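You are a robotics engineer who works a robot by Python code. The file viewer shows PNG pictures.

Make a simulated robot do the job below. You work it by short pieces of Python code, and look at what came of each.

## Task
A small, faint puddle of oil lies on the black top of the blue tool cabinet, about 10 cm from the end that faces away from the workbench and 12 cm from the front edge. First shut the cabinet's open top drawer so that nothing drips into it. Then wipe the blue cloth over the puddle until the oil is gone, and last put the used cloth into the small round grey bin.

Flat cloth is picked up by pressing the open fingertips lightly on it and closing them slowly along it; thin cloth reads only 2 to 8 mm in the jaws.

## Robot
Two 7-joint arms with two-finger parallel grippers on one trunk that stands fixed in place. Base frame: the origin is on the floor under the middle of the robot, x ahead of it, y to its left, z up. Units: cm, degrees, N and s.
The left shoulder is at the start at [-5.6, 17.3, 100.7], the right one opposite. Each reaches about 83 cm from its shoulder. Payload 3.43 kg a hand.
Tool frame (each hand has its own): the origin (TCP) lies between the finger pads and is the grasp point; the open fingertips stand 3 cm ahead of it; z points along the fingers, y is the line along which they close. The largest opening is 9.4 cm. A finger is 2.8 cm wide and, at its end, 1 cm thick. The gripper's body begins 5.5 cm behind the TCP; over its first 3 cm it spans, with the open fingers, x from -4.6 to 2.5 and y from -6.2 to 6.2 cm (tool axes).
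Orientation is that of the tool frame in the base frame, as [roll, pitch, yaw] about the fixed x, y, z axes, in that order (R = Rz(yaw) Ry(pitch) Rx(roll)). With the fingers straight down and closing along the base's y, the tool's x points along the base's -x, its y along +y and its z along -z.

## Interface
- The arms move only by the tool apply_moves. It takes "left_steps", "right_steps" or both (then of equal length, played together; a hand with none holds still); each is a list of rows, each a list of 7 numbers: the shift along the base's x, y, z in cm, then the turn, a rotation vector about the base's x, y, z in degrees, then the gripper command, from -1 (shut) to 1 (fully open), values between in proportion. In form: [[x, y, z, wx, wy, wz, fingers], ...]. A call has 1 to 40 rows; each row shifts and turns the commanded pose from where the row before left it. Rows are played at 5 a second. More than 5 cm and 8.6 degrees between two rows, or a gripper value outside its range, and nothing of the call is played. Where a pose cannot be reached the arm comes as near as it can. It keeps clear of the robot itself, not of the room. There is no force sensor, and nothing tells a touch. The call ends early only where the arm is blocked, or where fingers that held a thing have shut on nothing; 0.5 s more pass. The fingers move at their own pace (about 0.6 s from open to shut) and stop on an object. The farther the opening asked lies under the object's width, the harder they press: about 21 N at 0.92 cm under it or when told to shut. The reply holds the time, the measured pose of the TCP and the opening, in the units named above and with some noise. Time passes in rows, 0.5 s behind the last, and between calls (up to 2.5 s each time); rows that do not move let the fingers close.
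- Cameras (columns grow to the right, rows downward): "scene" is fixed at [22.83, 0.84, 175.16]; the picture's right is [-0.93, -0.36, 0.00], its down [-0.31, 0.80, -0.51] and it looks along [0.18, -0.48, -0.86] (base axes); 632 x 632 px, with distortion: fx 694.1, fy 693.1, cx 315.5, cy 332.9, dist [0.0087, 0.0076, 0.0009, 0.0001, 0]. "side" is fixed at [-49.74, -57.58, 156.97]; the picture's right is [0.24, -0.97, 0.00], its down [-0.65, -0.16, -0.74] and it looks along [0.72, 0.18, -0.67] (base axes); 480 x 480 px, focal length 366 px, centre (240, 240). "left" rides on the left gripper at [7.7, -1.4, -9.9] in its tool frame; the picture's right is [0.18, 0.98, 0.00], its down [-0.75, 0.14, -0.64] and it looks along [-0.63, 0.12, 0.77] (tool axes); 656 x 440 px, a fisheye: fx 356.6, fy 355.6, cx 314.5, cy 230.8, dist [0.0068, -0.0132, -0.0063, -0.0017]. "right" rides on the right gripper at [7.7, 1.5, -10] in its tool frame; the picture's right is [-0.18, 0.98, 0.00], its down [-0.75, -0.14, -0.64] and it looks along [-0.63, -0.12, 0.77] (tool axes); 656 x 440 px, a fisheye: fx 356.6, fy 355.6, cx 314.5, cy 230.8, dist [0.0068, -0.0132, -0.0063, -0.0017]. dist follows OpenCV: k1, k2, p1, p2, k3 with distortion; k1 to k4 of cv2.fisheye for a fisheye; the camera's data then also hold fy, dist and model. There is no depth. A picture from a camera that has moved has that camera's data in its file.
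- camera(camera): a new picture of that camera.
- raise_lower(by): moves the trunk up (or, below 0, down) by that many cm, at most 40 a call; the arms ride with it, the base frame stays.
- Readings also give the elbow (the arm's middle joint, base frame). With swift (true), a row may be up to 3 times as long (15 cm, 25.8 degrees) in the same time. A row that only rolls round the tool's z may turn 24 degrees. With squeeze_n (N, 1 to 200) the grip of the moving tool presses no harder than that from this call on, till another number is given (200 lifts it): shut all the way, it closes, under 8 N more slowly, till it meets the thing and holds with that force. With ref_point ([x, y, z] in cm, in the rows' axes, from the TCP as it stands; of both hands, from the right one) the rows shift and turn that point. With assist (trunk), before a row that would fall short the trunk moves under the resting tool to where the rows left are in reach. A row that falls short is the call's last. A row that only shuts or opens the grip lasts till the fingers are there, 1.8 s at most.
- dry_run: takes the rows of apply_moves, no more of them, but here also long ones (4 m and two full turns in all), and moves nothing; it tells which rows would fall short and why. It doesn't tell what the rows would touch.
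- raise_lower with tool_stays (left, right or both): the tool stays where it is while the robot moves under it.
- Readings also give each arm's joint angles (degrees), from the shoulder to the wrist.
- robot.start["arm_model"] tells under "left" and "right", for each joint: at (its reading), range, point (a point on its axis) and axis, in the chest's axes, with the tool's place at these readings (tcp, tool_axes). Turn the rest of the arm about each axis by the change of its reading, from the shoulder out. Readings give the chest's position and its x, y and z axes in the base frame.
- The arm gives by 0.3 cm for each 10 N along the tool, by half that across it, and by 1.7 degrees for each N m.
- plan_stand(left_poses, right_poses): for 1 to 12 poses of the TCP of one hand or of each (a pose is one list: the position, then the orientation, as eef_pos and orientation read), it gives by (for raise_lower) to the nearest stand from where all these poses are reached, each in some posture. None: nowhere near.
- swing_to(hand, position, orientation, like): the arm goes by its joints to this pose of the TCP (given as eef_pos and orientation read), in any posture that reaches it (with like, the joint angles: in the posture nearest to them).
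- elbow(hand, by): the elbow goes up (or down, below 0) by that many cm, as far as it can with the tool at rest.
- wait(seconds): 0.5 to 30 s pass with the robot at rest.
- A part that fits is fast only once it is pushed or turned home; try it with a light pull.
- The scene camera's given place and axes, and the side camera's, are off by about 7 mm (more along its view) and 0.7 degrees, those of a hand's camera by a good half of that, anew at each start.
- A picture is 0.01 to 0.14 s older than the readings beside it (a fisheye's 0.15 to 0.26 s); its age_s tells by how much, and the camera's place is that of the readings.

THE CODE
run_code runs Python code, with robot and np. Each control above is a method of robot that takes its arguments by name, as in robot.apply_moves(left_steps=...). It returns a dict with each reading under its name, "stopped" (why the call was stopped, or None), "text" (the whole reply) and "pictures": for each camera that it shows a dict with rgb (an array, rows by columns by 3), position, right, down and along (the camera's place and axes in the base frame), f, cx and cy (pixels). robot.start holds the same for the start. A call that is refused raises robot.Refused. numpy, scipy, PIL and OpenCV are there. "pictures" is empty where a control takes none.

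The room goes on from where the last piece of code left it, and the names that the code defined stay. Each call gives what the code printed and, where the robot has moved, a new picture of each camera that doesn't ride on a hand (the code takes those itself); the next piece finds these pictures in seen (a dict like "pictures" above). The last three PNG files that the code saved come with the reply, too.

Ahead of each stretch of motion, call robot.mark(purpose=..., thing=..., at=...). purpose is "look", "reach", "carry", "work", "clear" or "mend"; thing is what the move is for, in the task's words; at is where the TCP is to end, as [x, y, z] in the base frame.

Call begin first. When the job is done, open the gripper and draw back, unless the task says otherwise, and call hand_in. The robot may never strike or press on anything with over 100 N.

Request:
begin()

```text
The code runs in /workdir/runs/start0.
time_s: 0.0
left_eef_pos: [29.3, -5.33, 118.42]
left_orientation: [179.9, 0.1, -180.0]
left_width: 9.39
left_joint angles: [-59.9, 25.1, -14.7, 63.5, -13.7, 100.7, 43.1]
left_elbow: [8.02, 13.77, 130.15]
right_eef_pos: [20.5, -29.98, 123.71]
right_orientation: [179.9, 0.2, 179.9]
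right_width: 9.41
right_joint angles: [37.1, -19.0, 28.3, 79.0, -9.6, 106.1, -14.3]
right_elbow: [-6.19, -22.77, 133.03]
trunk travel left (down, up): [-28.3, 5.2]
chest position: [-8.5, -0.02, 101.1]
chest axes: [[0.9901, 0.0, -0.1401], [0.0, 1.0, 0.0], [0.1401, 0.0, 0.9901]]
at 0 s; pictures: scene, side
```

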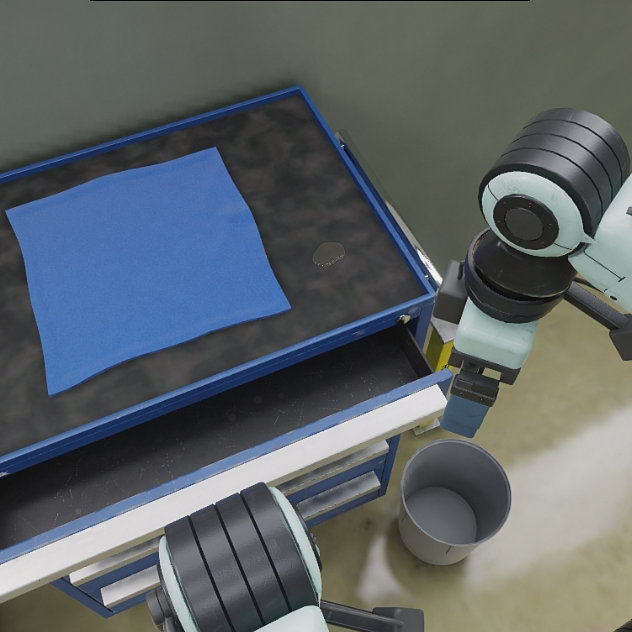

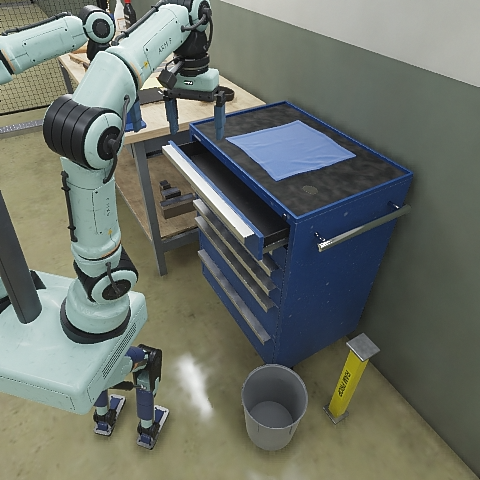

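```python
from PIL import Image
import cv2, json
s=robot.start
print(s.keys())
print(s['text'])
for k,v in s['pictures'].items():
    print(k,{a:(b if a!='rgb' else b.shape) for a,b in v.items()})
print(s['arm_model'])
def save(p,name,scale=2,box=None):
    im=Image.fromarray(p['rgb'] if isinstance(p,dict) else p)
    if box: im=im.crop(box)
    im=im.resize((int(im.width*scale),int(im.height*scale)),Image.LANCZOS)
    im.save(name)
P0=s['pictures']
save(P0['scene'],'a.png',2); save(P0['side'],'b.png',2.6)
```

```text
dict_keys(['stopped', 'text', 'time_s', 'left_eef_pos', 'left_orientation', 'left_width', 'left_joint angles', 'left_elbow', 'right_eef_pos', 'right_orientation', 'right_width', 'right_joint angles', 'right_elbow', 'trunk travel left (down, up)', 'chest position', 'chest axes', 'pictures', 'arm_model'])
time_s: 0.0
left_eef_pos: [29.3, -5.33, 118.42]
left_orientation: [179.9, 0.1, -180.0]
left_width: 9.39
left_joint angles: [-59.9, 25.1, -14.7, 63.5, -13.7, 100.7, 43.1]
left_elbow: [8.02, 13.77, 130.15]
right_eef_pos: [20.5, -29.98, 123.71]
right_orientation: [179.9, 0.2, 179.9]
right_width: 9.41
right_joint angles: [37.1, -19.0, 28.3, 79.0, -9.6, 106.1, -14.3]
right_elbow: [-6.19, -22.77, 133.03]
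trunk travel left (down, up): [-28.3, 5.2]
chest position: [-8.5, -0.02, 101.1]
chest axes: [[0.9901, 0.0, -0.1401], [0.0, 1.0, 0.0], [0.1401, 0.0, 0.9901]]
scene {'position': array([ 22.83,   0.84, 175.16]), 'right': array([-0.9337, -0.3581,  0.    ]), 'down': array([-0.3081,  0.8032, -0.5099]), 'along': array([ 0.1826, -0.4761, -0.8603]), 'f': 694.1, 'cx': 315.5, 'cy': 332.9, 'fy': 693.1, 'dist': array([0.0087, 0.0076, 0.0009, 0.0001, 0.    ]), 'model': 'radial', 'age_s': 0.048, 'rgb': (632, 632, 3)}
right {'position': array([ 12.74, -28.64, 133.71]), 'right': array([1.859e-01, 9.825e-01, 4.000e-04]), 'down': array([ 0.7522, -0.1426,  0.6433]), 'along': array([ 0.6322, -0.1193, -0.7656]), 'f': 356.6, 'cx': 314.5, 'cy': 230.8, 'fy': 355.6, 'dist': array([ 0.0068, -0.0132, -0.0063, -0.0017]), 'model': 'fisheye', 'age_s': 0.239, 'rgb': (440, 656, 3)}
left {'position': array([ 21.52,  -6.75, 128.45]), 'right': array([-1.833e-01,  9.830e-01, -7.000e-04]), 'down': array([0.7535, 0.1409, 0.6421]), 'along': array([ 0.6313,  0.1171, -0.7666]), 'f': 356.6, 'cx': 314.5, 'cy': 230.8, 'fy': 355.6, 'dist': array([ 0.0068, -0.0132, -0.0063, -0.0017]), 'model': 'fisheye', 'age_s': 0.209, 'rgb': (440, 656, 3)}
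side {'position': array([-49.74, -57.58, 156.97]), 'right': array([ 0.2413, -0.9705,  0.    ]), 'down': array([-0.6528, -0.1623, -0.7399]), 'along': array([ 0.718 ,  0.1785, -0.6727]), 'f': 366.5, 'cx': 240.0, 'cy': 240.0, 'age_s': 0.019, 'rgb': (480, 480, 3)}
{'left': {'at': [-59.93, 25.09, -14.68, 63.49, -13.73, 100.72, 43.12], 'range': [[-129.0, 129.0], [-84.0, 118.0], [-147.0, 147.0], [2.0, 147.0], [-164.0, 164.0], [-115.0, 115.0], [-172.0, 172.0]], 'point': [[3.0, 11.92, -14.85], [3.0, 17.34, 0.0], [5.06, 17.01, 9.45], [12.19, 13.64, 30.89], [18.33, 8.3, 36.97], [32.18, -5.3, 42.73], [33.16, -5.3, 35.8]], 'axis': [[0.0, 0.3429, 0.9394], [0.8654, 0.4707, -0.1718], [-0.2125, 0.0342, -0.9766], [0.7221, 0.6788, -0.1334], [-0.684, 0.6716, -0.2847], [0.6769, 0.7299, 0.0958], [-0.1402, 0.0001, 0.9901]], 'slides': [False, False, False, False, False, False, False], 'tcp': [35.05, -5.3, 22.43], 'tool_axes': [[-0.9901, 0.0001, -0.1402], [0.0001, 1.0, -0.0001], [0.1402, -0.0001, -0.9901]]}, 'right': {'at': [37.1, -19.02, 28.29, 78.99, -9.64, 106.08, -14.25], 'range': [[-129.0, 129.0], [-84.0, 118.0], [-147.0, 147.0], [2.0, 147.0], [-164.0, 164.0], [-115.0, 115.0], [-172.0, 172.0]], 'point': [[3.0, -11.92, -14.85], [3.0, -17.34, 0.0], [0.49, -18.69, 9.24], [-2.01, -22.6, 31.61], [4.85, -25.21, 38.65], [22.71, -30.02, 46.85], [23.7, -30.01, 39.92]], 'axis': [[0.0, 0.3429, -0.9394], [0.6032, 0.7492, 0.2735], [-0.26, -0.1395, 0.9555], [0.1738, 0.9666, 0.1884], [0.8827, -0.2377, 0.4053], [0.2444, 0.969, 0.0359], [0.141, 0.0011, -0.99]], 'slides': [False, False, False, False, False, False, False], 'tcp': [25.6, -30.0, 26.55], 'tool_axes': [[-0.99, 0.0009, -0.141], [0.0008, 1.0, 0.0012], [0.141, 0.0011, -0.99]]}}
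at 0 s; pictures: a.png, b.png
```

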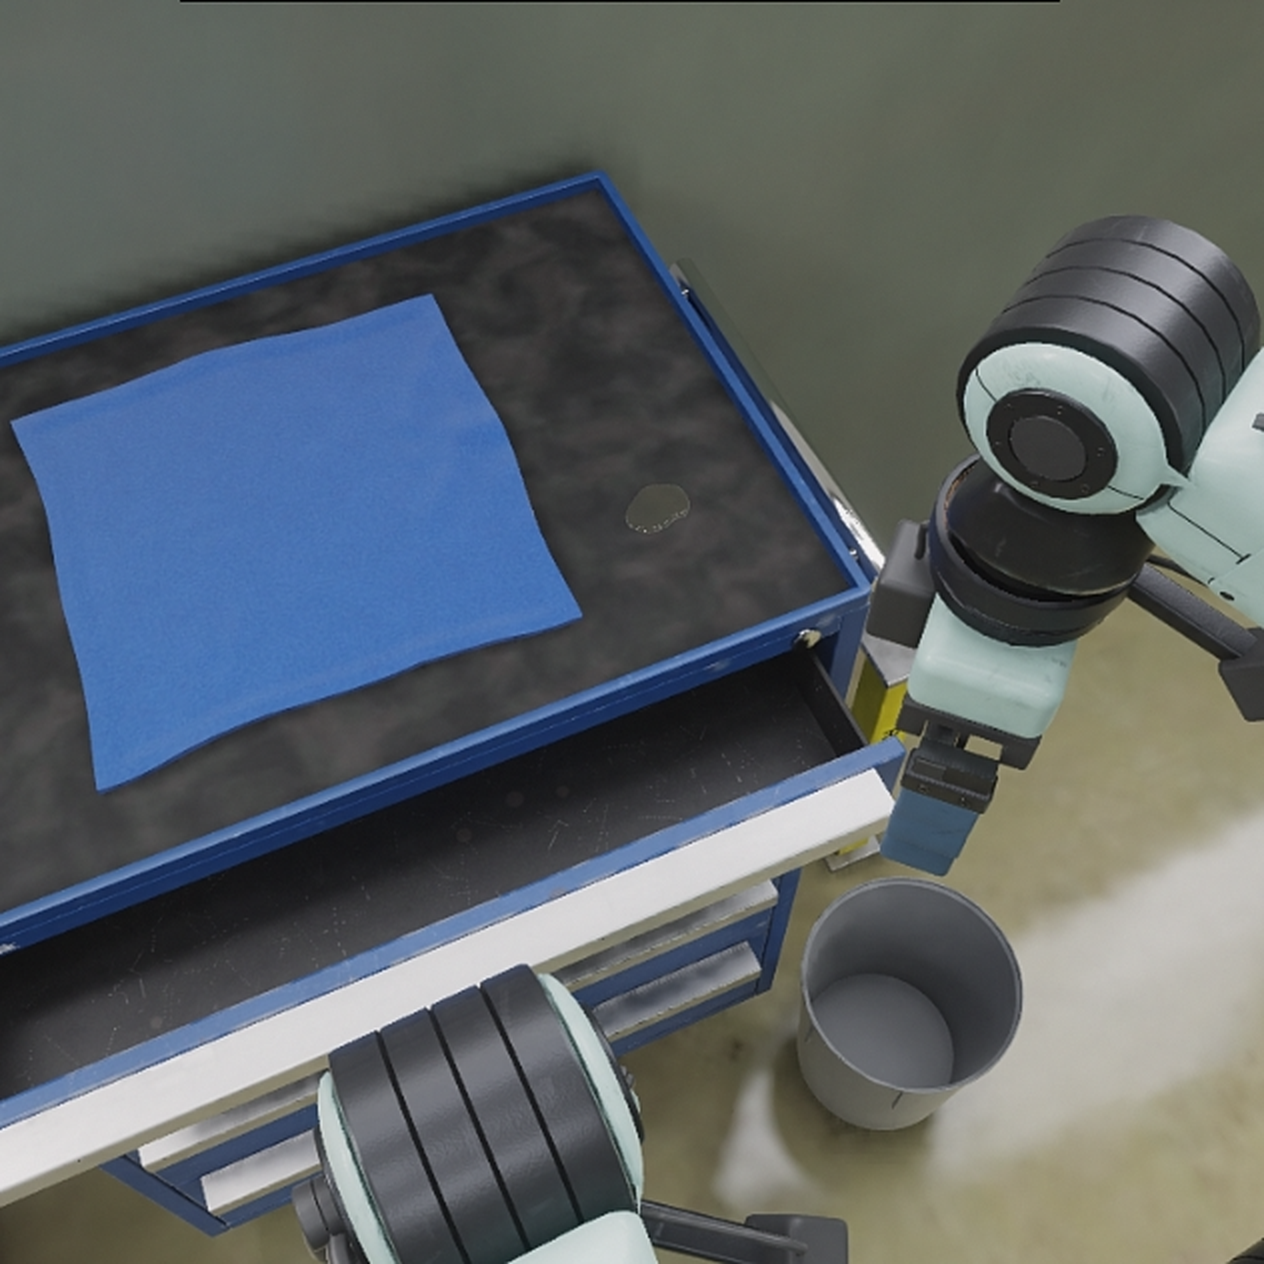

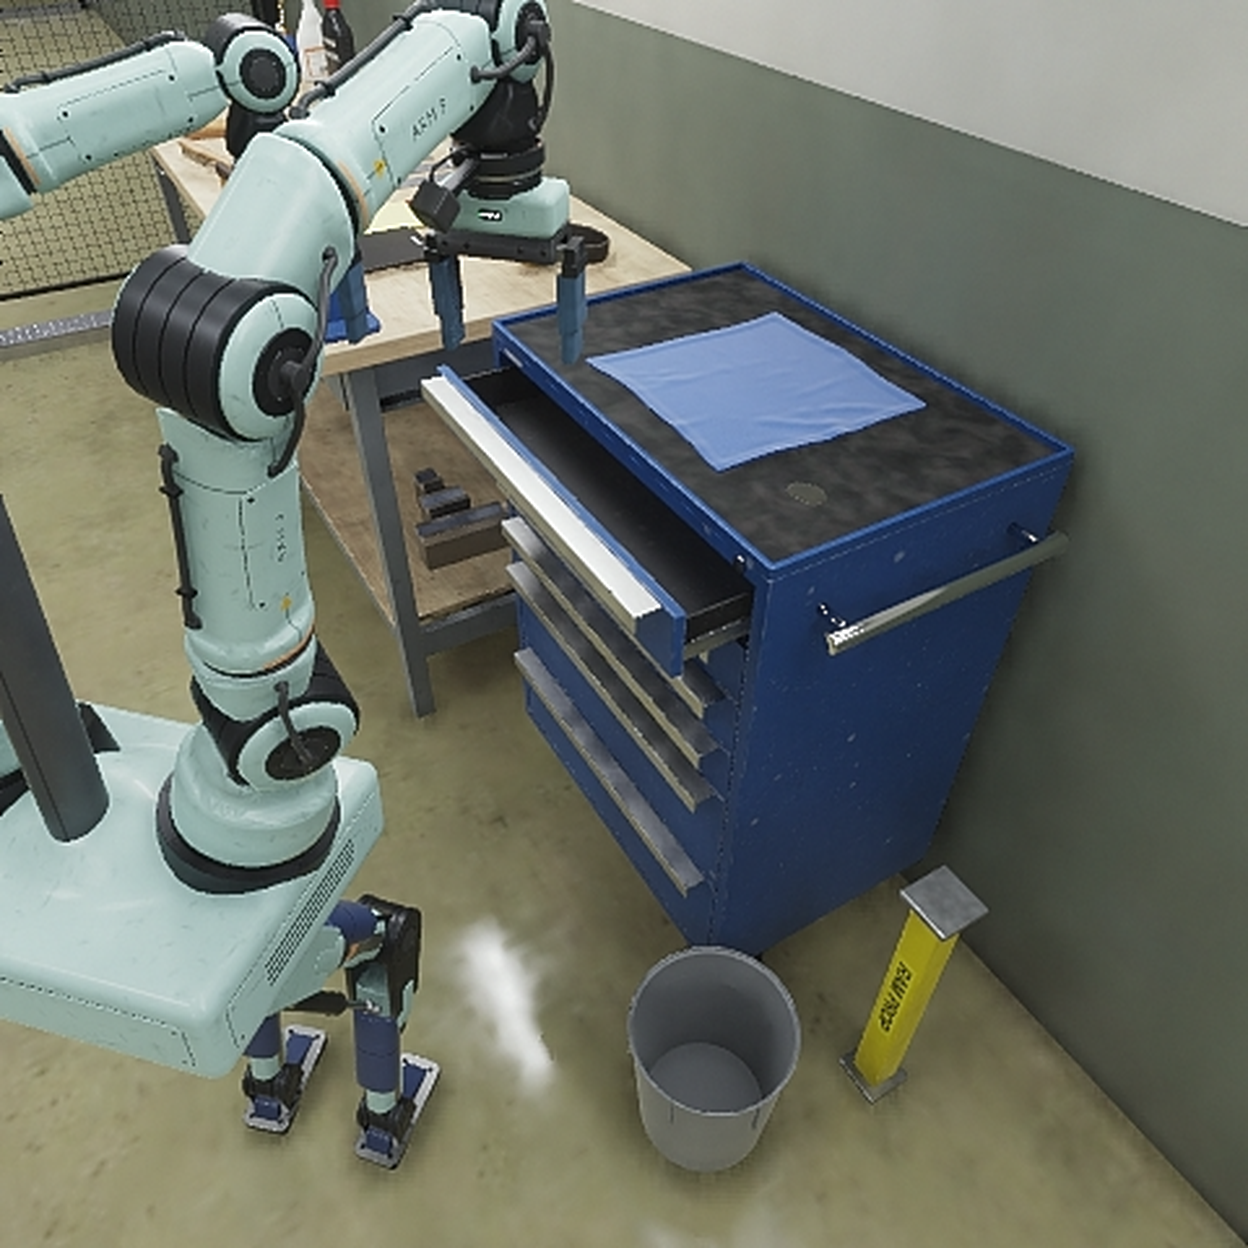

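```python
def ray(p,u,v):
    K=np.array([[p['f'],0,p['cx']],[0,p.get('fy',p['f']),p['cy']],[0,0,1]])
    pt=np.array([[[u,v]]],float)
    if p.get('model')=='fisheye':
        x,y=(u-p['cx'])/p['f'],(v-p['cy'])/p['fy']
        td=np.hypot(x,y);t=td;k=p['dist']
        for i in range(30):
            t=td/(1+k[0]*t**2+k[1]*t**4+k[2]*t**6+k[3]*t**8)
        d=np.array([np.sin(t)*x/max(td,1e-9),np.sin(t)*y/max(td,1e-9),np.cos(t)])
    else:
        x,y=cv2.undistortPoints(pt,K,np.array(p['dist']) if 'dist' in p else None)[0,0]
        d=np.array([x,y,1])
    d=d[0]*np.array(p['right'])+d[1]*np.array(p['down'])+d[2]*np.array(p['along'])
    return np.array(p['position'],float),d/np.linalg.norm(d)
def proj(p,X):
    X=np.atleast_2d(np.array(X,float))-p['position']
    c=np.stack([X@p['right'],X@p['down'],X@p['along']],1)
    K=np.array([[p['f'],0,p['cx']],[0,p.get('fy',p['f']),p['cy']],[0,0,1]])
    if p.get('model')=='fisheye':
        r=np.hypot(c[:,0],c[:,1]);t=np.arctan2(r,c[:,2]);k=p['dist']
        td=t*(1+k[0]*t**2+k[1]*t**4+k[2]*t**6+k[3]*t**8)
        return np.stack([p['cx']+p['f']*td*c[:,0]/r,p['cy']+p['fy']*td*c[:,1]/r],1)
    return cv2.projectPoints(c,np.zeros(3),np.zeros(3),K,np.array(p['dist']) if 'dist' in p else None)[0][:,0]
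def tri(*obs):
    A=np.zeros((3,3));b=np.zeros(3);rs=[ray(*o) for o in obs]
    for o,d in rs:
        M=np.eye(3)-np.outer(d,d);A+=M;b+=M@o
    X=np.linalg.solve(A,b)
    return X.round(2),[round(float(np.linalg.norm(np.cross(X-o,d))),2) for o,d in rs]
def onz(p,u,v,z):
    o,d=ray(p,u,v);return (o+d*(z-o[2])/d[2]).round(2)
sc,sd=P0['scene'],P0['side']
def S(u,v): return (sc,(u+.5)/2-.5,(v+.5)/2-.5)
def D(u,v): return (sd,(u+.5)/2.6-.5,(v+.5)/2.6-.5)
pts={'backcorner':((601,172),(1074,450)),'frontcorner':((869,588),(770,571)),'puddle':((658,508),(806,493)),
'cl1':((581,616),(719,471)),'cl2':((432,294),(926,406)),'cl3':((11,423),(776,312)),'cl4':((99,791),(586,359)),
'drawercorner':((899,738),(684,613)),'lock':((808,637),(741,561)),'bin':((912,985),(714,1030)),'handle':((873,770),(660,608))}
for k,(a,b) in pts.items(): print(k,tri(S(*a),D(*b)))
save(P0['left'],'a.png',2); save(P0['right'],'b.png',2)
```

```text
backcorner (array([ 58.95, -86.31,  96.12]), [0.52, 0.52])
frontcorner (array([ 26.5 , -53.97,  96.48]), [0.3, 0.3])
puddle (array([ 42.56, -55.96,  95.53]), [0.22, 0.22])
cl1 (array([ 44.3 , -45.57,  95.63]), [0.09, 0.09])
cl2 (array([ 66.46, -69.06,  95.52]), [0.48, 0.48])
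cl3 (array([ 90.54, -46.48,  95.02]), [0.21, 0.21])
cl4 (array([ 68.05, -22.72,  95.25]), [0.02, 0.02])
drawercorner (array([ 21.65, -45.93,  92.97]), [0.09, 0.09])
lock (array([ 29.56, -50.41,  94.45]), [0.07, 0.07])
bin (array([ 11.34, -54.88,  26.28]), [0.3, 0.3])
handle (array([ 22.59, -43.3 ,  92.32]), [0.03, 0.03])
at 0 s; pictures: a.png, b.png
```

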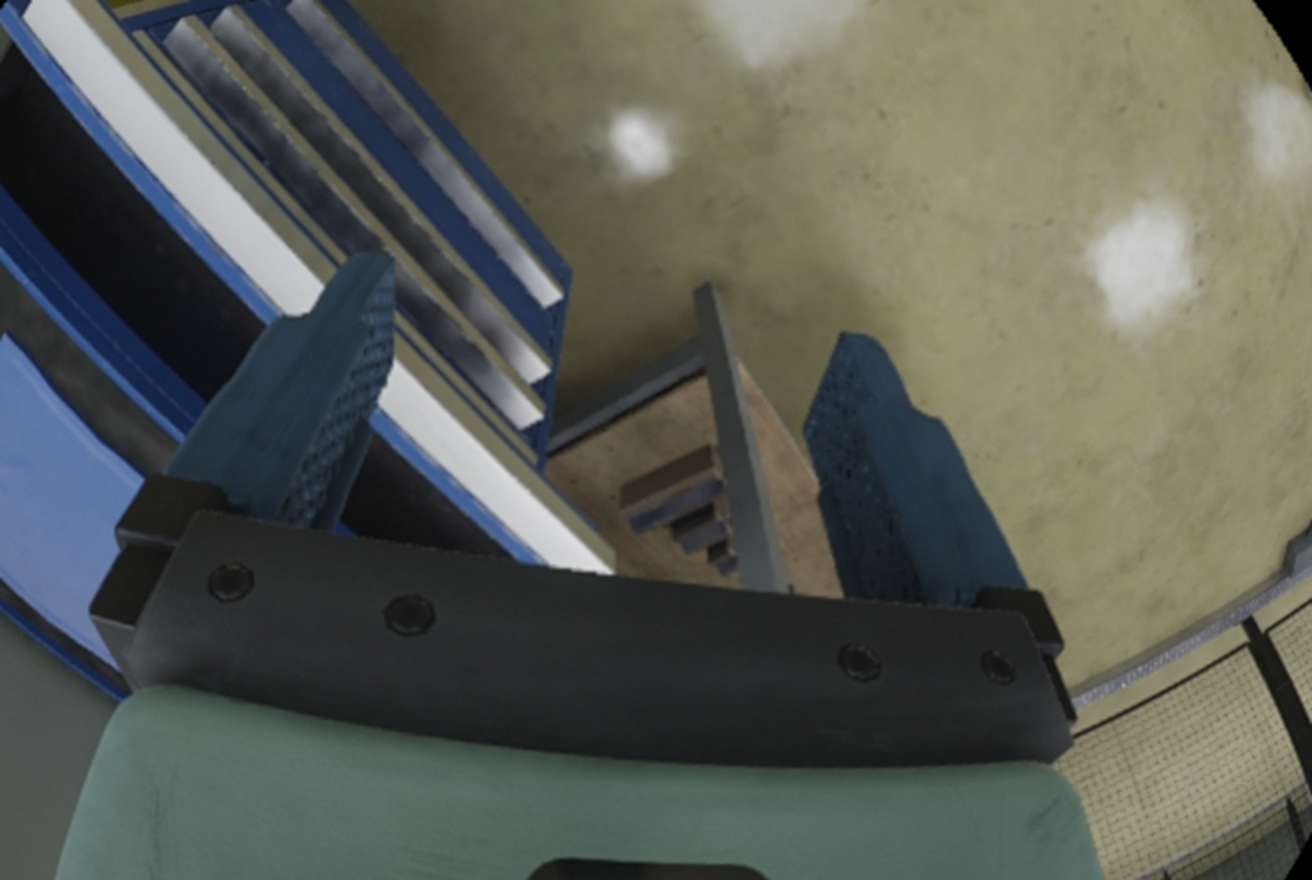

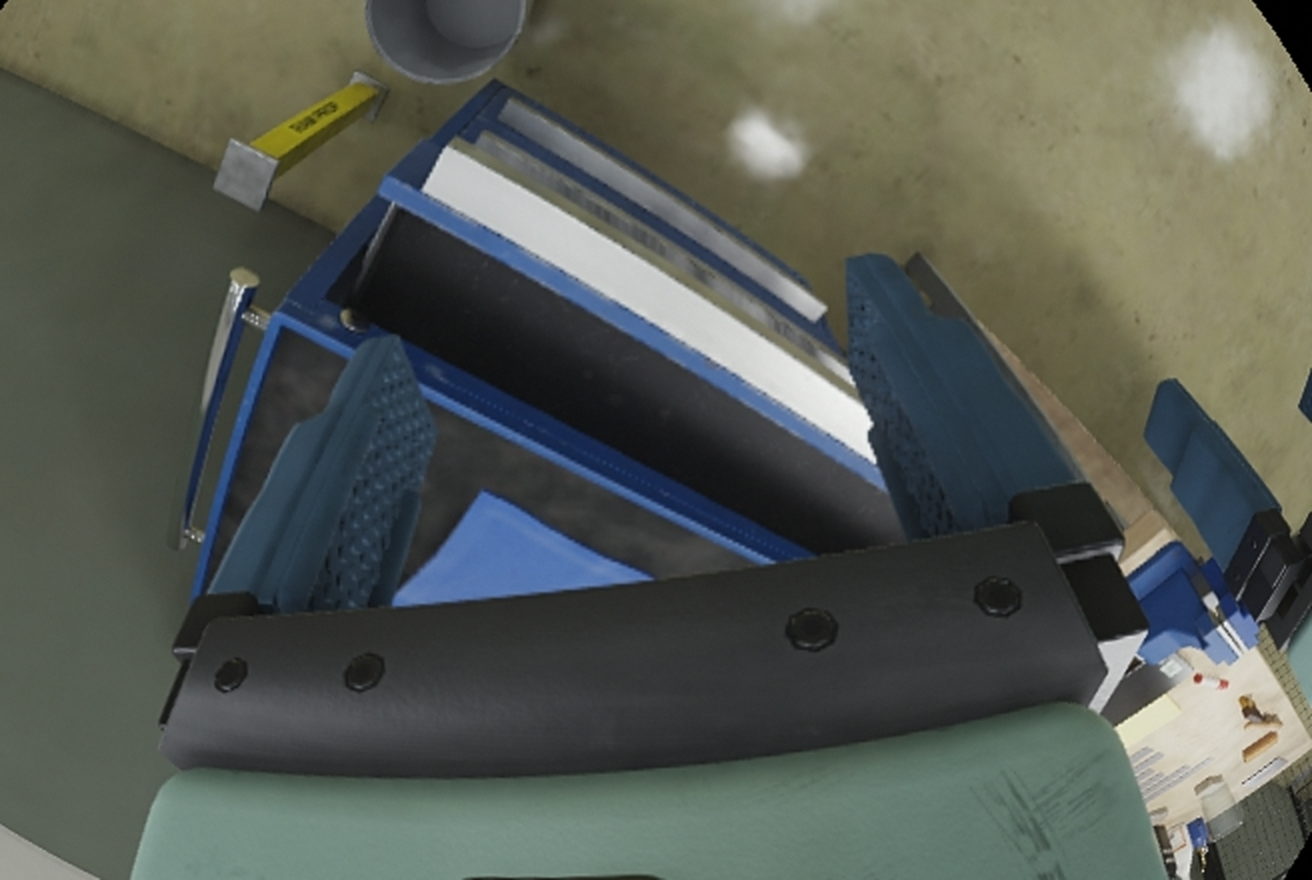

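```python
rc,lc=P0['right'],P0['left']
def Rr(u,v): return (rc,(u+.5)/2-.5,(v+.5)/2-.5)
def Ll(u,v): return (lc,(u+.5)/2-.5,(v+.5)/2-.5)
save(sd,'a.png',8,(210,170,350,310))
save(sc,'b.png',8,(350,260,490,450))
save(rc,'c.png',7,(100,30,280,260))
```

```text
at 0 s; pictures: a.png, b.png, c.png
```

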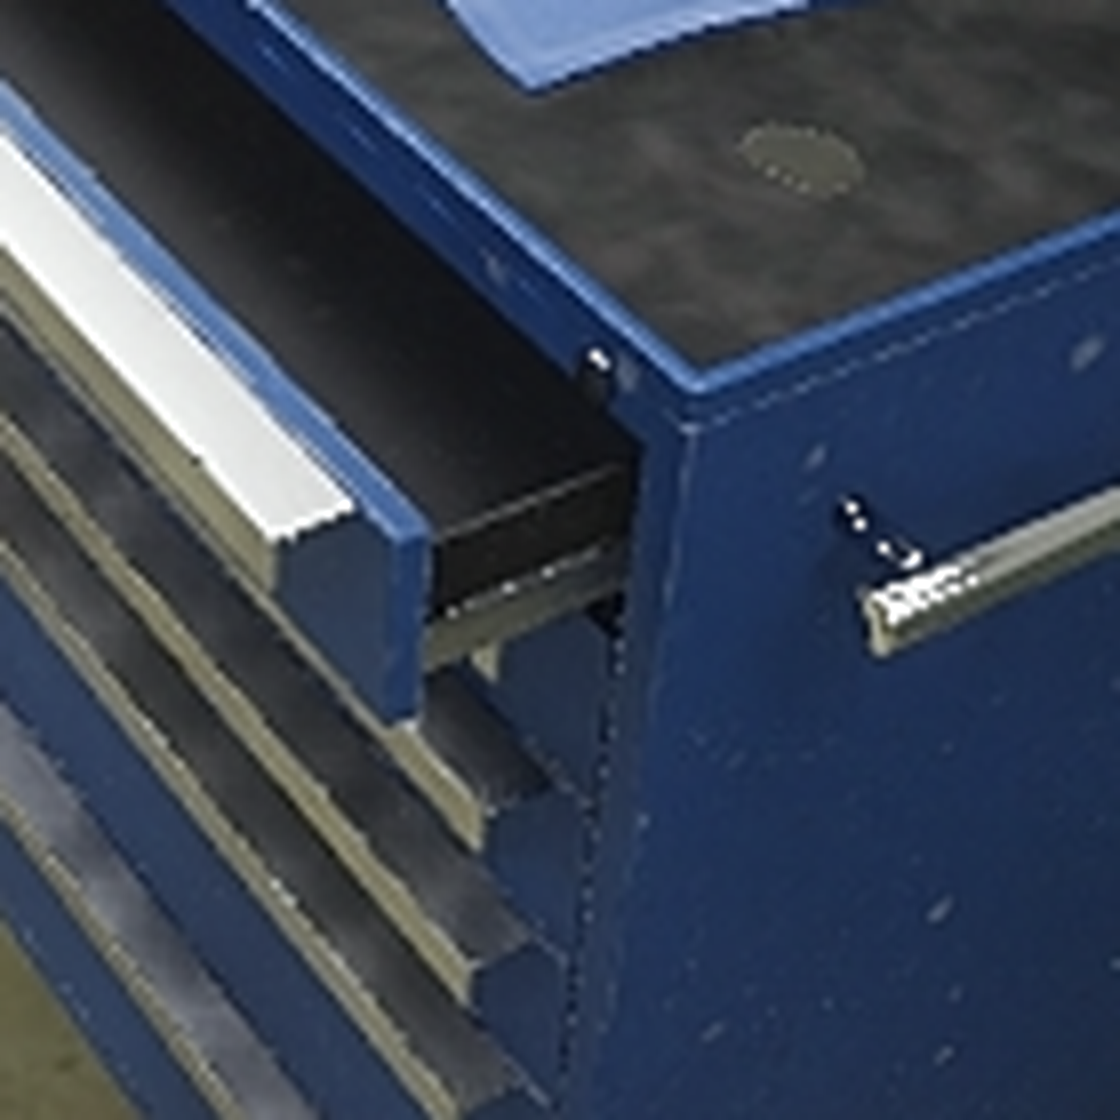

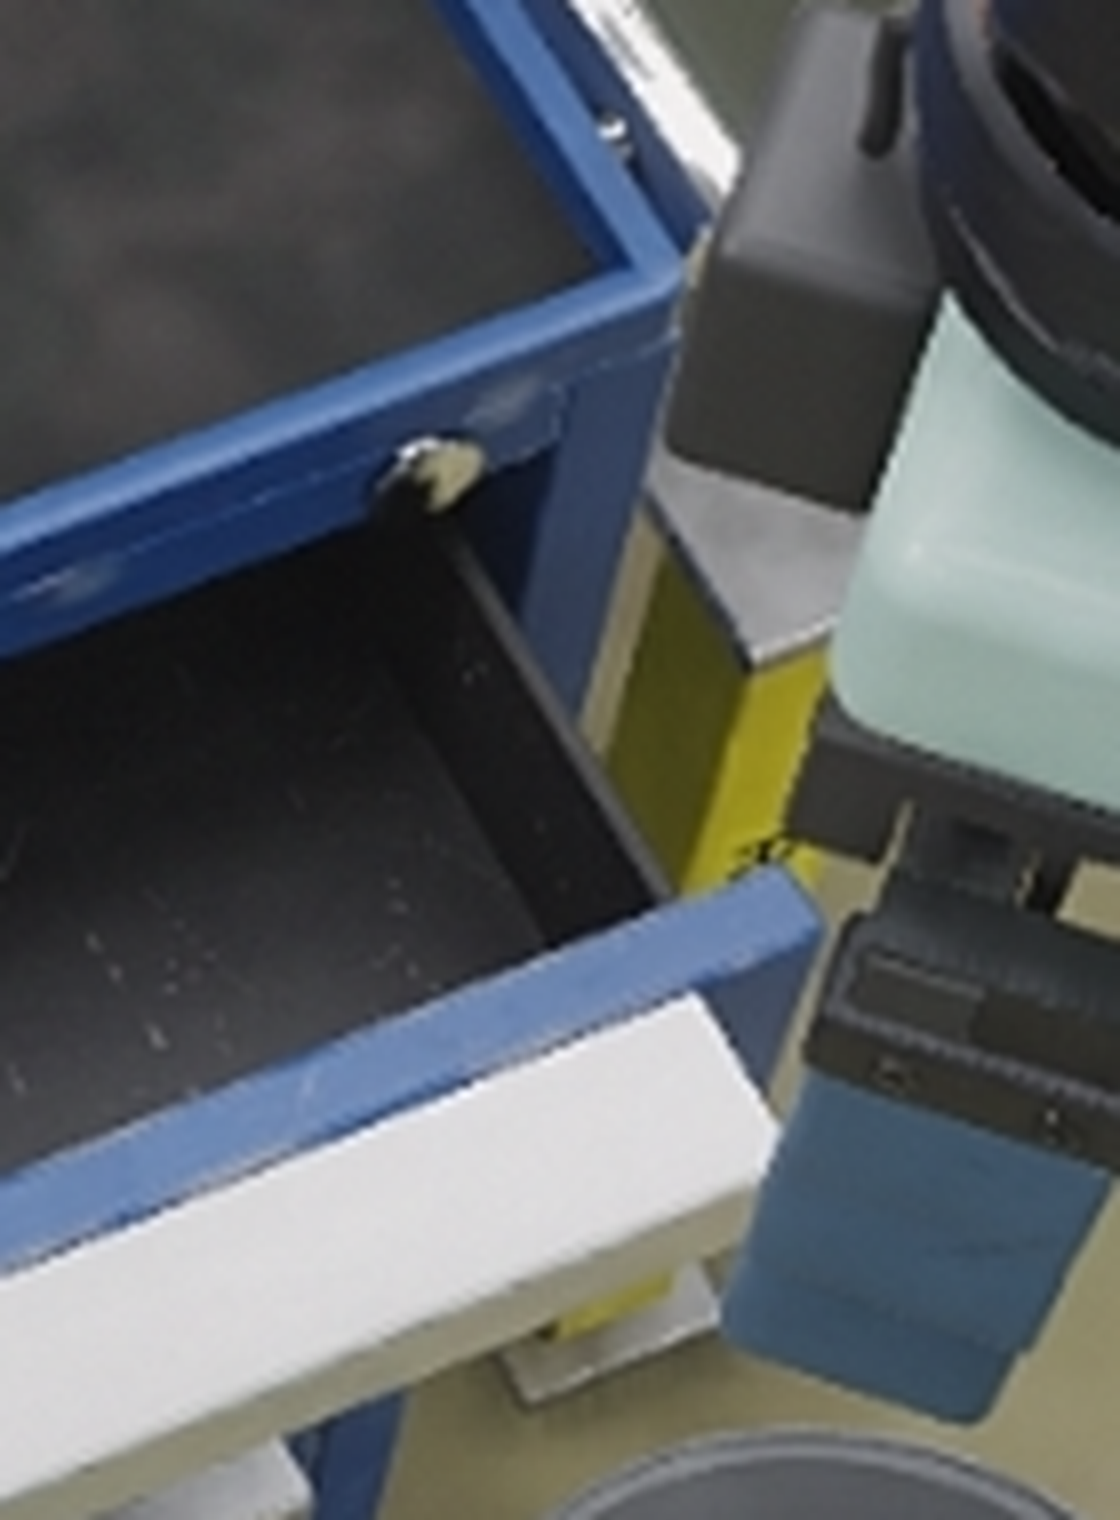

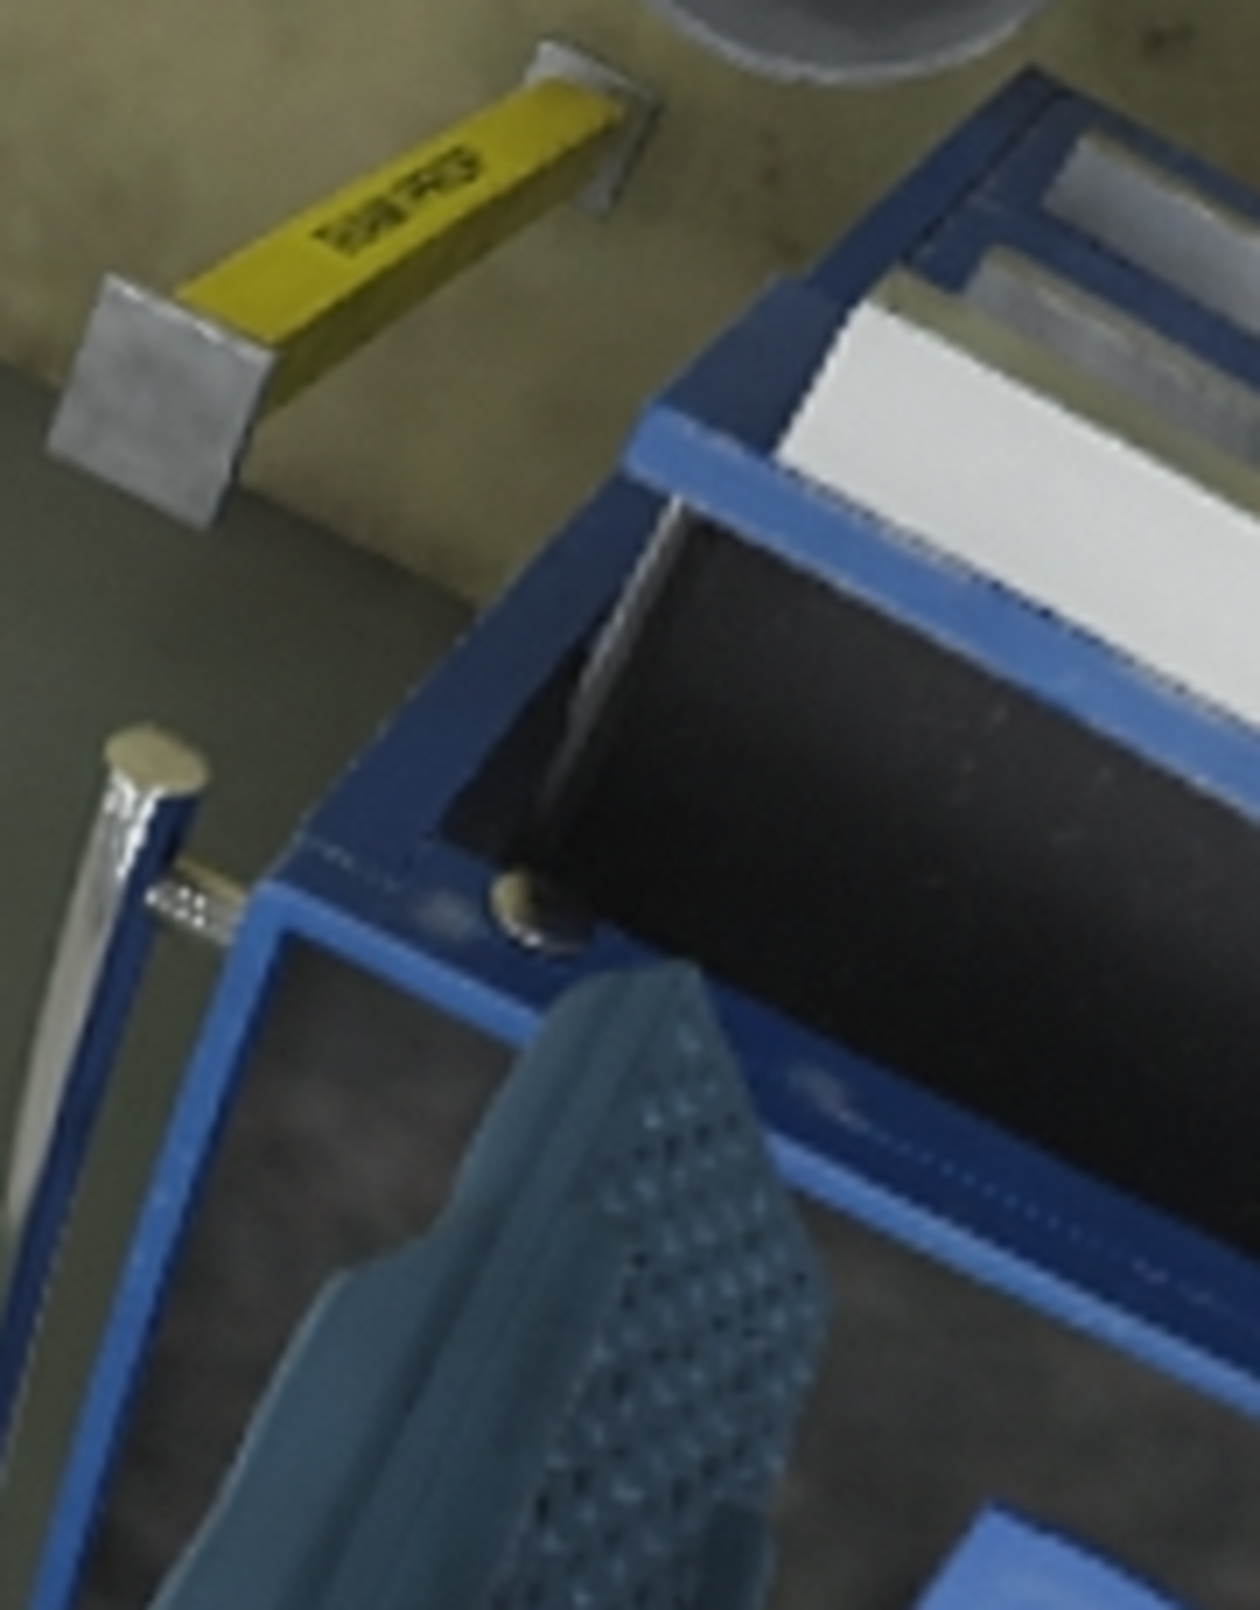

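```python
def Z(p,box,s):
    return lambda u,v:(p,box[0]+(u+.5)/s-.5,box[1]+(v+.5)/s-.5)
A=Z(sd,(210,170),8);B=Z(sc,(350,260),8);C=Z(rc,(100,30),7)
obs={
'frontcorner':[A(697,392),B(684,277),C(260,880)],
'drawer_in':[A(432,530),B(778,860),C(618,467)],
'drawer_out':[A(402,541),B(822,925),C(655,402)],
'h_in':[A(356,508),B(692,991),C(777,459)],
'h_out':[A(275,540),C(866,302),B(790,1141)],
'h_outlow':[A(272,590),C(897,268)],
'cl1':[A(535,95),S(581,616),C(990,1500)],
'cl4':[S(99,791),D(586,359),Ll(6,332)],
'cl2':[S(432,294),D(926,406)],
'cl3':[S(11,423),D(776,312)],
'backcorner':[S(601,172),D(1074,450)],
'puddle':[S(658,508),A(802,160)],
'drawer_low':[A(390,728),C(778,278)],
'h_far':[D(421,381),Ll(612,570)],
'prop_a':[D(988,909),C(48,445)],
'prop_b':[D(943,938),C(108,275)],
'prop_c':[D(901,891),C(276,350),B(755,663)],
'prop_d':[D(945,866),C(207,530),B(640,482)],
}
uu=np.array([1,1,0])/2**.5;nn=np.array([1,-1,0])/2**.5
for k,o in obs.items():
    X,e=tri(*o);print(k,X,e,'u,n',round(X@uu,2),round(X@nn,2))
save(sd,'a.png',8,(150,80,290,200))
save(lc,'b.png',4,(0,0,330,300))
save(sc,'c.png',7,(380,350,530,580))
```

```text
frontcorner [ 26.66 -54.02  96.63] [0.22, 0.19, 0.29] u,n -19.35 57.05
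drawer_in [ 22.21 -46.18  92.64] [0.13, 0.23, 0.33] u,n -16.95 48.36
drawer_out [ 21.25 -45.23  92.69] [0.09, 0.29, 0.31] u,n -16.96 47.01
h_in [ 22.9  -43.42  92.42] [0.11, 0.25, 0.34] u,n -14.51 46.9
h_out [ 20.61 -41.17  92.48] [0.1, 0.29, 0.23] u,n -14.54 43.69
h_outlow [ 20.89 -41.07  89.86] [0.06, 0.06] u,n -14.27 43.81
cl1 [ 44.44 -45.63  95.51] [0.21, 0.12, 0.23] u,n -0.84 63.69
cl4 [ 46.69 -25.99 109.35] [14.61, 4.19, 12.07] u,n 14.64 51.39
cl2 [ 66.46 -69.06  95.52] [0.48, 0.48] u,n -1.84 95.83
cl3 [ 90.54 -46.48  95.02] [0.21, 0.21] u,n 31.16 96.89
backcorner [ 58.95 -86.31  96.12] [0.52, 0.52] u,n -19.35 102.71
puddle [ 42.57 -56.01  95.45] [0.23, 0.23] u,n -9.5 69.71
drawer_low [ 21.55 -45.27  83.66] [0.13, 0.13] u,n -16.77 47.25
h_far [61.73 -0.53 92.47] [0.17, 0.17] u,n 43.27 44.02
prop_a [ 24.35 -86.65  49.93] [0.41, 0.41] u,n -44.05 78.49
prop_b [ 18.96 -81.23  49.86] [0.48, 0.48] u,n -44.03 70.85
prop_c [ 23.92 -75.66  50.3 ] [0.19, 0.43, 0.27] u,n -36.59 70.41
prop_d [ 28.92 -80.74  50.41] [0.25, 1.19, 1.2] u,n -36.64 77.54
at 0 s; pictures: a.png, b.png, c.png
```

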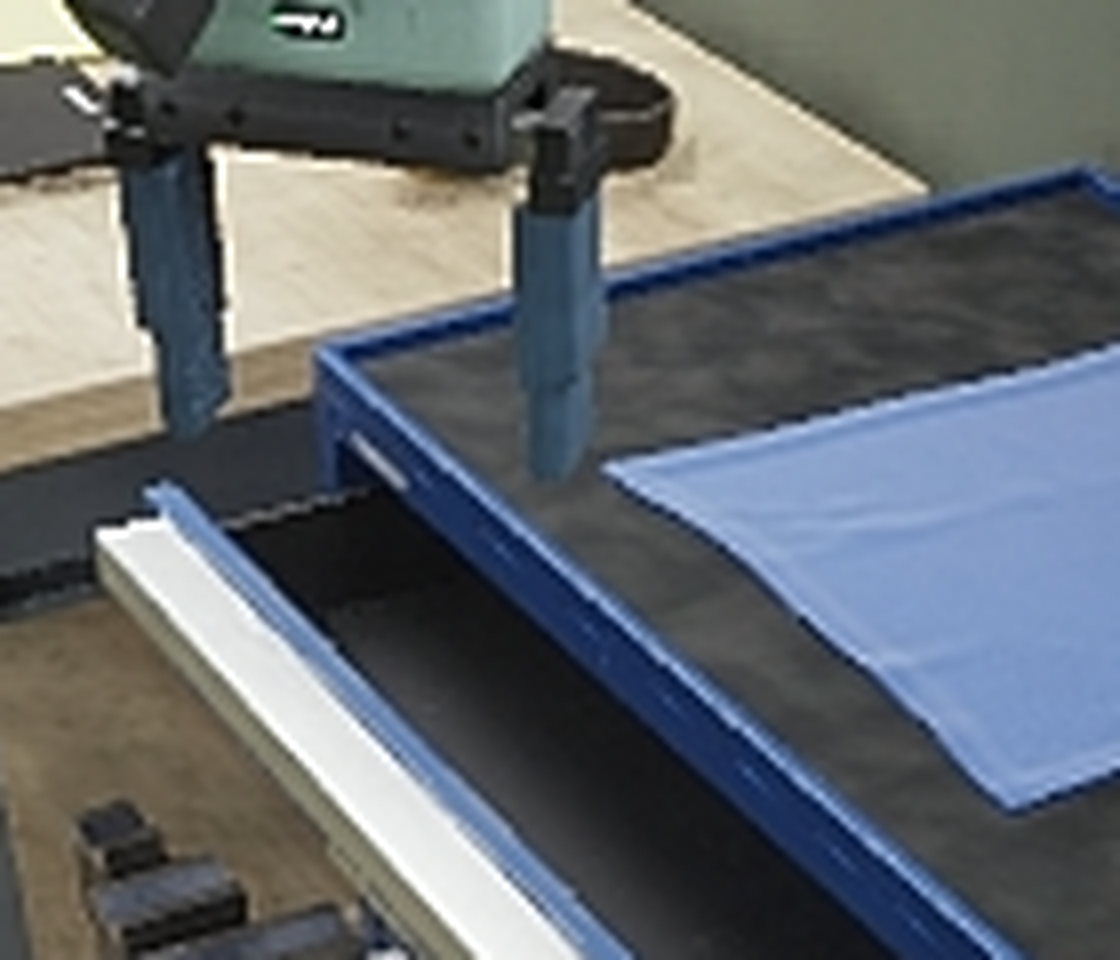

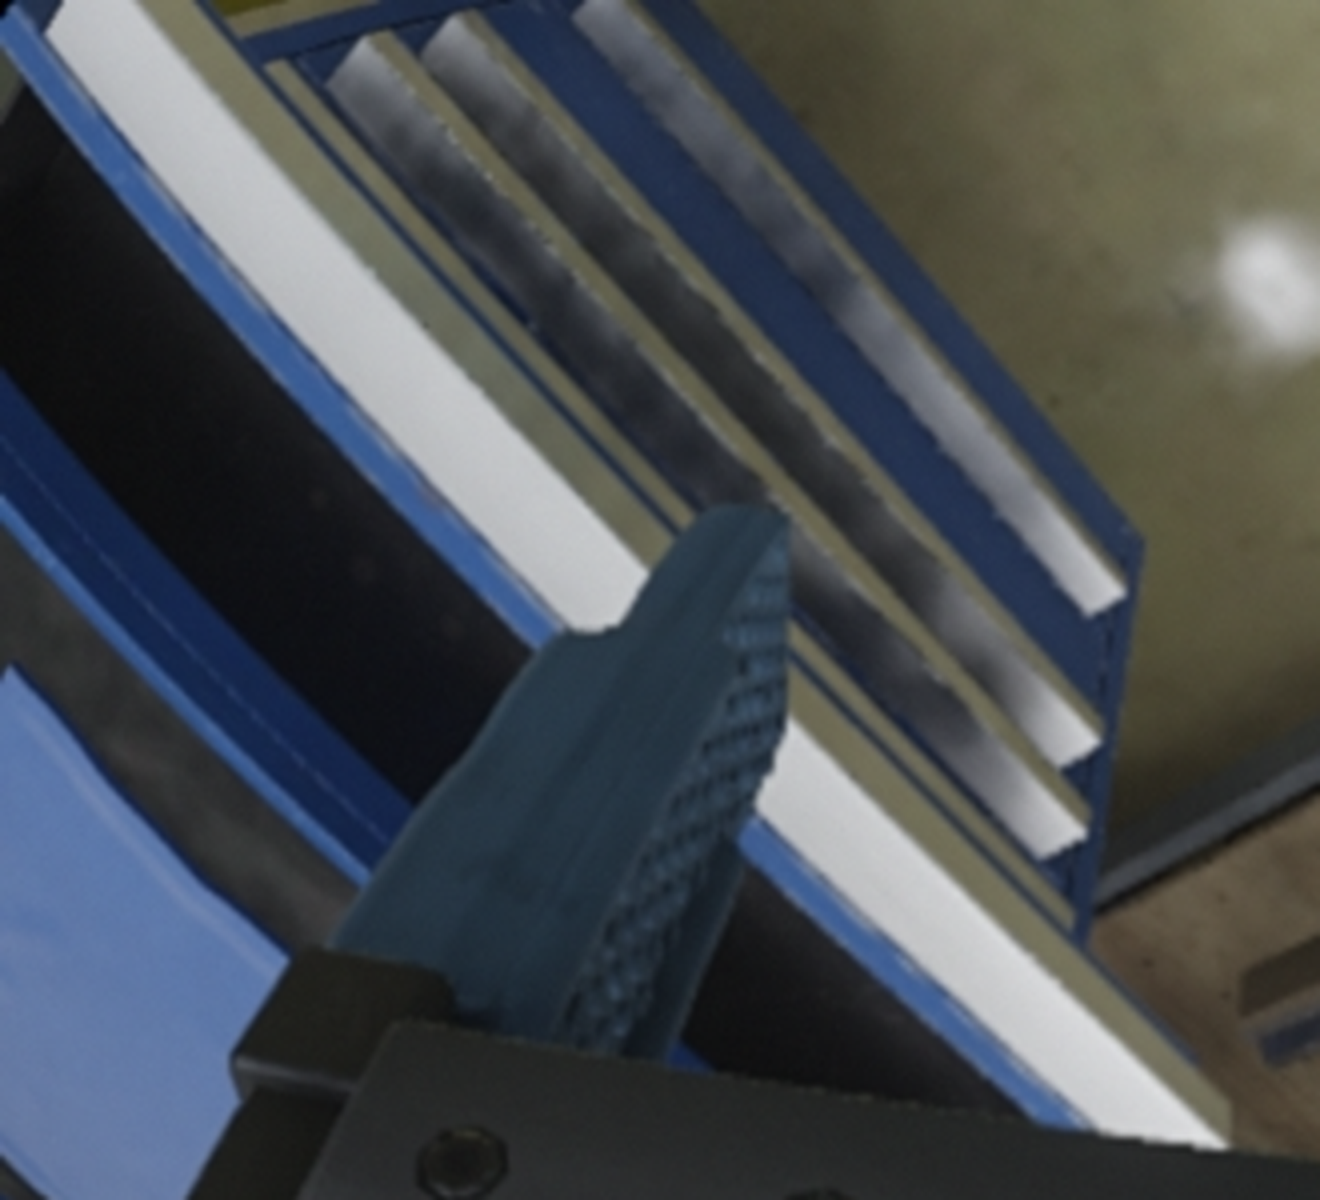

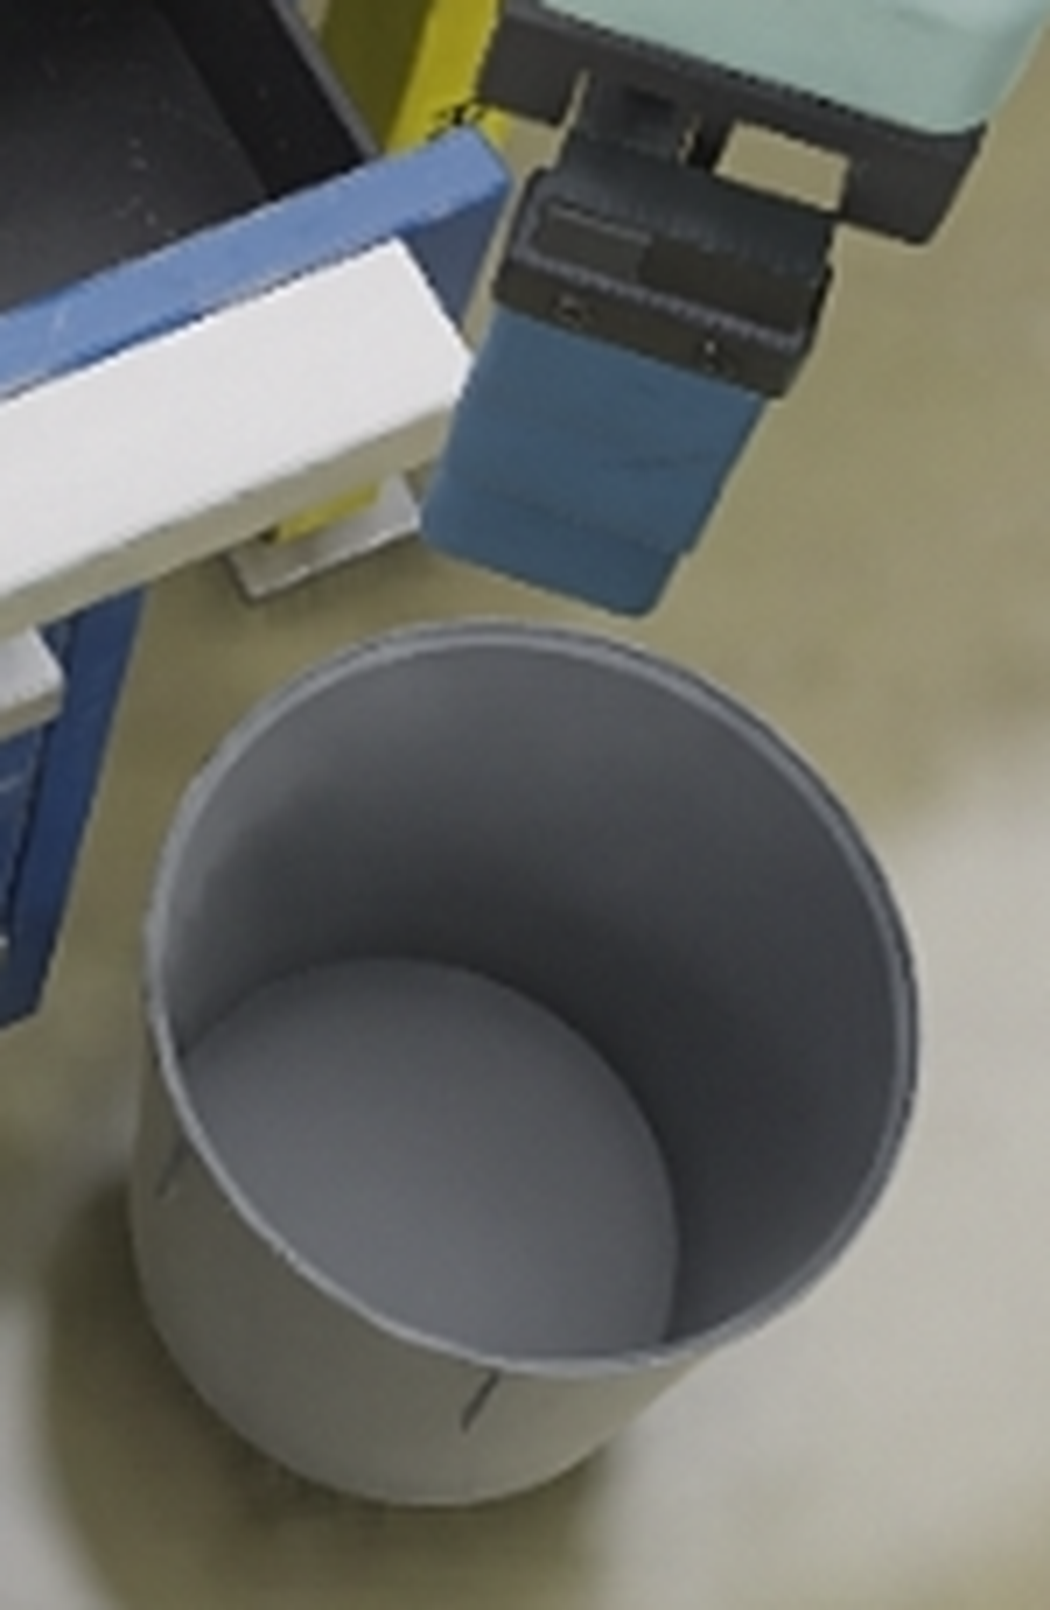

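```python
from scipy.spatial.transform import Rotation as Rot
from scipy.optimize import least_squares
L4=Z(lc,(0,0),4);B7=Z(sc,(380,350),7);A2=Z(sd,(150,80),8)
obs['cl4']=obs['cl4'][:2];obs['cl1'].append(L4(12,662))
obs.update({'h2':[A(483,810),L4(268,62)],'h3':[A(470,968),L4(370,35)],'h4':[D(697,796),L4(458,14),C(988,255),B7(62,680)],
'h5':[D(684,886),C(1080,140),S(762,966)],'h3far':[D(501,523),L4(1088,835)],'h4far':[D(506,567),L4(1102,742)],'h5far':[D(515,654),L4(1126,595)]})
for k in ['cl1','h2','h3','h4','h5','h3far','h4far','h5far']:
    X,e=tri(*obs[k]);print(k,X,e,'u,n',round(X@uu,2),round(X@nn,2))
rimS=[B7(*q) for q in [(500,622),(330,650),(190,795),(147,960),(200,1160),(380,1340),(600,1375),(800,1280),(915,1060),(860,820),(700,675)]]
rimD=[D(*q) for q in [(714,946),(660,965),(628,1030),(650,1087),(714,1116),(770,1095),(800,1035),(775,972)]]
rimR=[C(*q) for q in [(650,5),(740,68),(850,88),(960,62),(1040,5)]]
def f(x): return [np.linalg.norm((lambda o,d:o+d*(x[2]-o[2])/d[2])(*ray(*q))[:2]-x[:2])-x[3] for q in rimS+rimD+rimR]
r=least_squares(f,[11,-55,26,12]);print(r.x,np.round(r.fun,1))
def W(u,n,z): return uu*u+nn*n+np.array([0,0,z])
def ori(head,tilt=0,roll=0):
    # head: direction in which the hand faces; tilt: fingers lean forward
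    return Rot.from_euler('z',head,degrees=True)*Rot.from_euler('y',-tilt,degrees=True)*Rot.from_euler('x',roll,degrees=True)*Rot.from_euler('y',180,degrees=True)
def eul(R): return [float(a) for a in R.as_euler('xyz',degrees=True)]
def pose(P,R): return [float(a) for a in P]+eul(R)
for nm,P in [('c',W(15,80,98.4)),('c2',W(10,74,98.4)),('c3',W(7,71,98.4)),('pud',W(-9.5,69.7,98.4))]:
    for t in [0,10,20,30,40]:
        r=robot.plan_stand(right_poses=[pose(P,ori(-35,t))]);print(nm,P.round(1),t,r['text'])
for z in [30,40,50,60]:
    r=robot.plan_stand(right_poses=[pose([11.3,-54.9,z],ori(-60,0))]);print('bin',z,r['text'])
```

```text
cl1 [ 44.27 -45.62  95.87] [0.42, 0.09, 0.21, 0.44] u,n -0.95 63.56
h2 [ 27.71 -47.9   73.67] [0.04, 0.04] u,n -14.28 53.46
h3 [ 27.75 -48.05  64.45] [0.28, 0.28] u,n -14.35 53.6
h4 [ 27.61 -47.81  56.02] [0.33, 0.39, 0.04, 0.63] u,n -14.28 53.33
h5 [ 27.2  -47.63  35.77] [0.33, 0.65, 0.33] u,n -14.45 52.91
h3far [69.41 -7.3  63.95] [0.5, 0.5] u,n 43.92 54.24
h4far [69.17 -7.41 54.77] [0.42, 0.42] u,n 43.67 54.15
h5far [69.49 -7.39 33.86] [0.6, 0.6] u,n 43.91 54.36
[ 11.85806304 -55.00691521  27.10996539  12.10052028] [-0.5 -0.3 -0.6 -0.5 -0.1  0.5  0.3  0.   0.1  0.2 -0.2 -0.2 -0.7 -0.2
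  0.2 -0.1 -0.6 -0.3  0.1  0.7  0.9  0.8  0.4 -0.1]
c [ 67.2 -46.   98.4] 0 by: None
c [ 67.2 -46.   98.4] 10 by: None
c [ 67.2 -46.   98.4] 20 by: None
c [ 67.2 -46.   98.4] 30 by: None
c [ 67.2 -46.   98.4] 40 by: None
c2 [ 59.4 -45.3  98.4] 0 by: None
c2 [ 59.4 -45.3  98.4] 10 by: None
c2 [ 59.4 -45.3  98.4] 20 by: None
c2 [ 59.4 -45.3  98.4] 30 by: None
c2 [ 59.4 -45.3  98.4] 40 by: None
c3 [ 55.2 -45.3  98.4] 0 by: None
c3 [ 55.2 -45.3  98.4] 10 by: None
c3 [ 55.2 -45.3  98.4] 20 by: None
c3 [ 55.2 -45.3  98.4] 30 by: 0.0
c3 [ 55.2 -45.3  98.4] 40 by: 0.0
pud [ 42.6 -56.   98.4] 0 by: None
pud [ 42.6 -56.   98.4] 10 by: None
pud [ 42.6 -56.   98.4] 20 by: 0.0
pud [ 42.6 -56.   98.4] 30 by: 0.0
pud [ 42.6 -56.   98.4] 40 by: 0.0
bin 30 by: -20.0
bin 40 by: -20.0
bin 50 by: -10.0
bin 60 by: 0.0
at 0 s; pictures: scene, side
```

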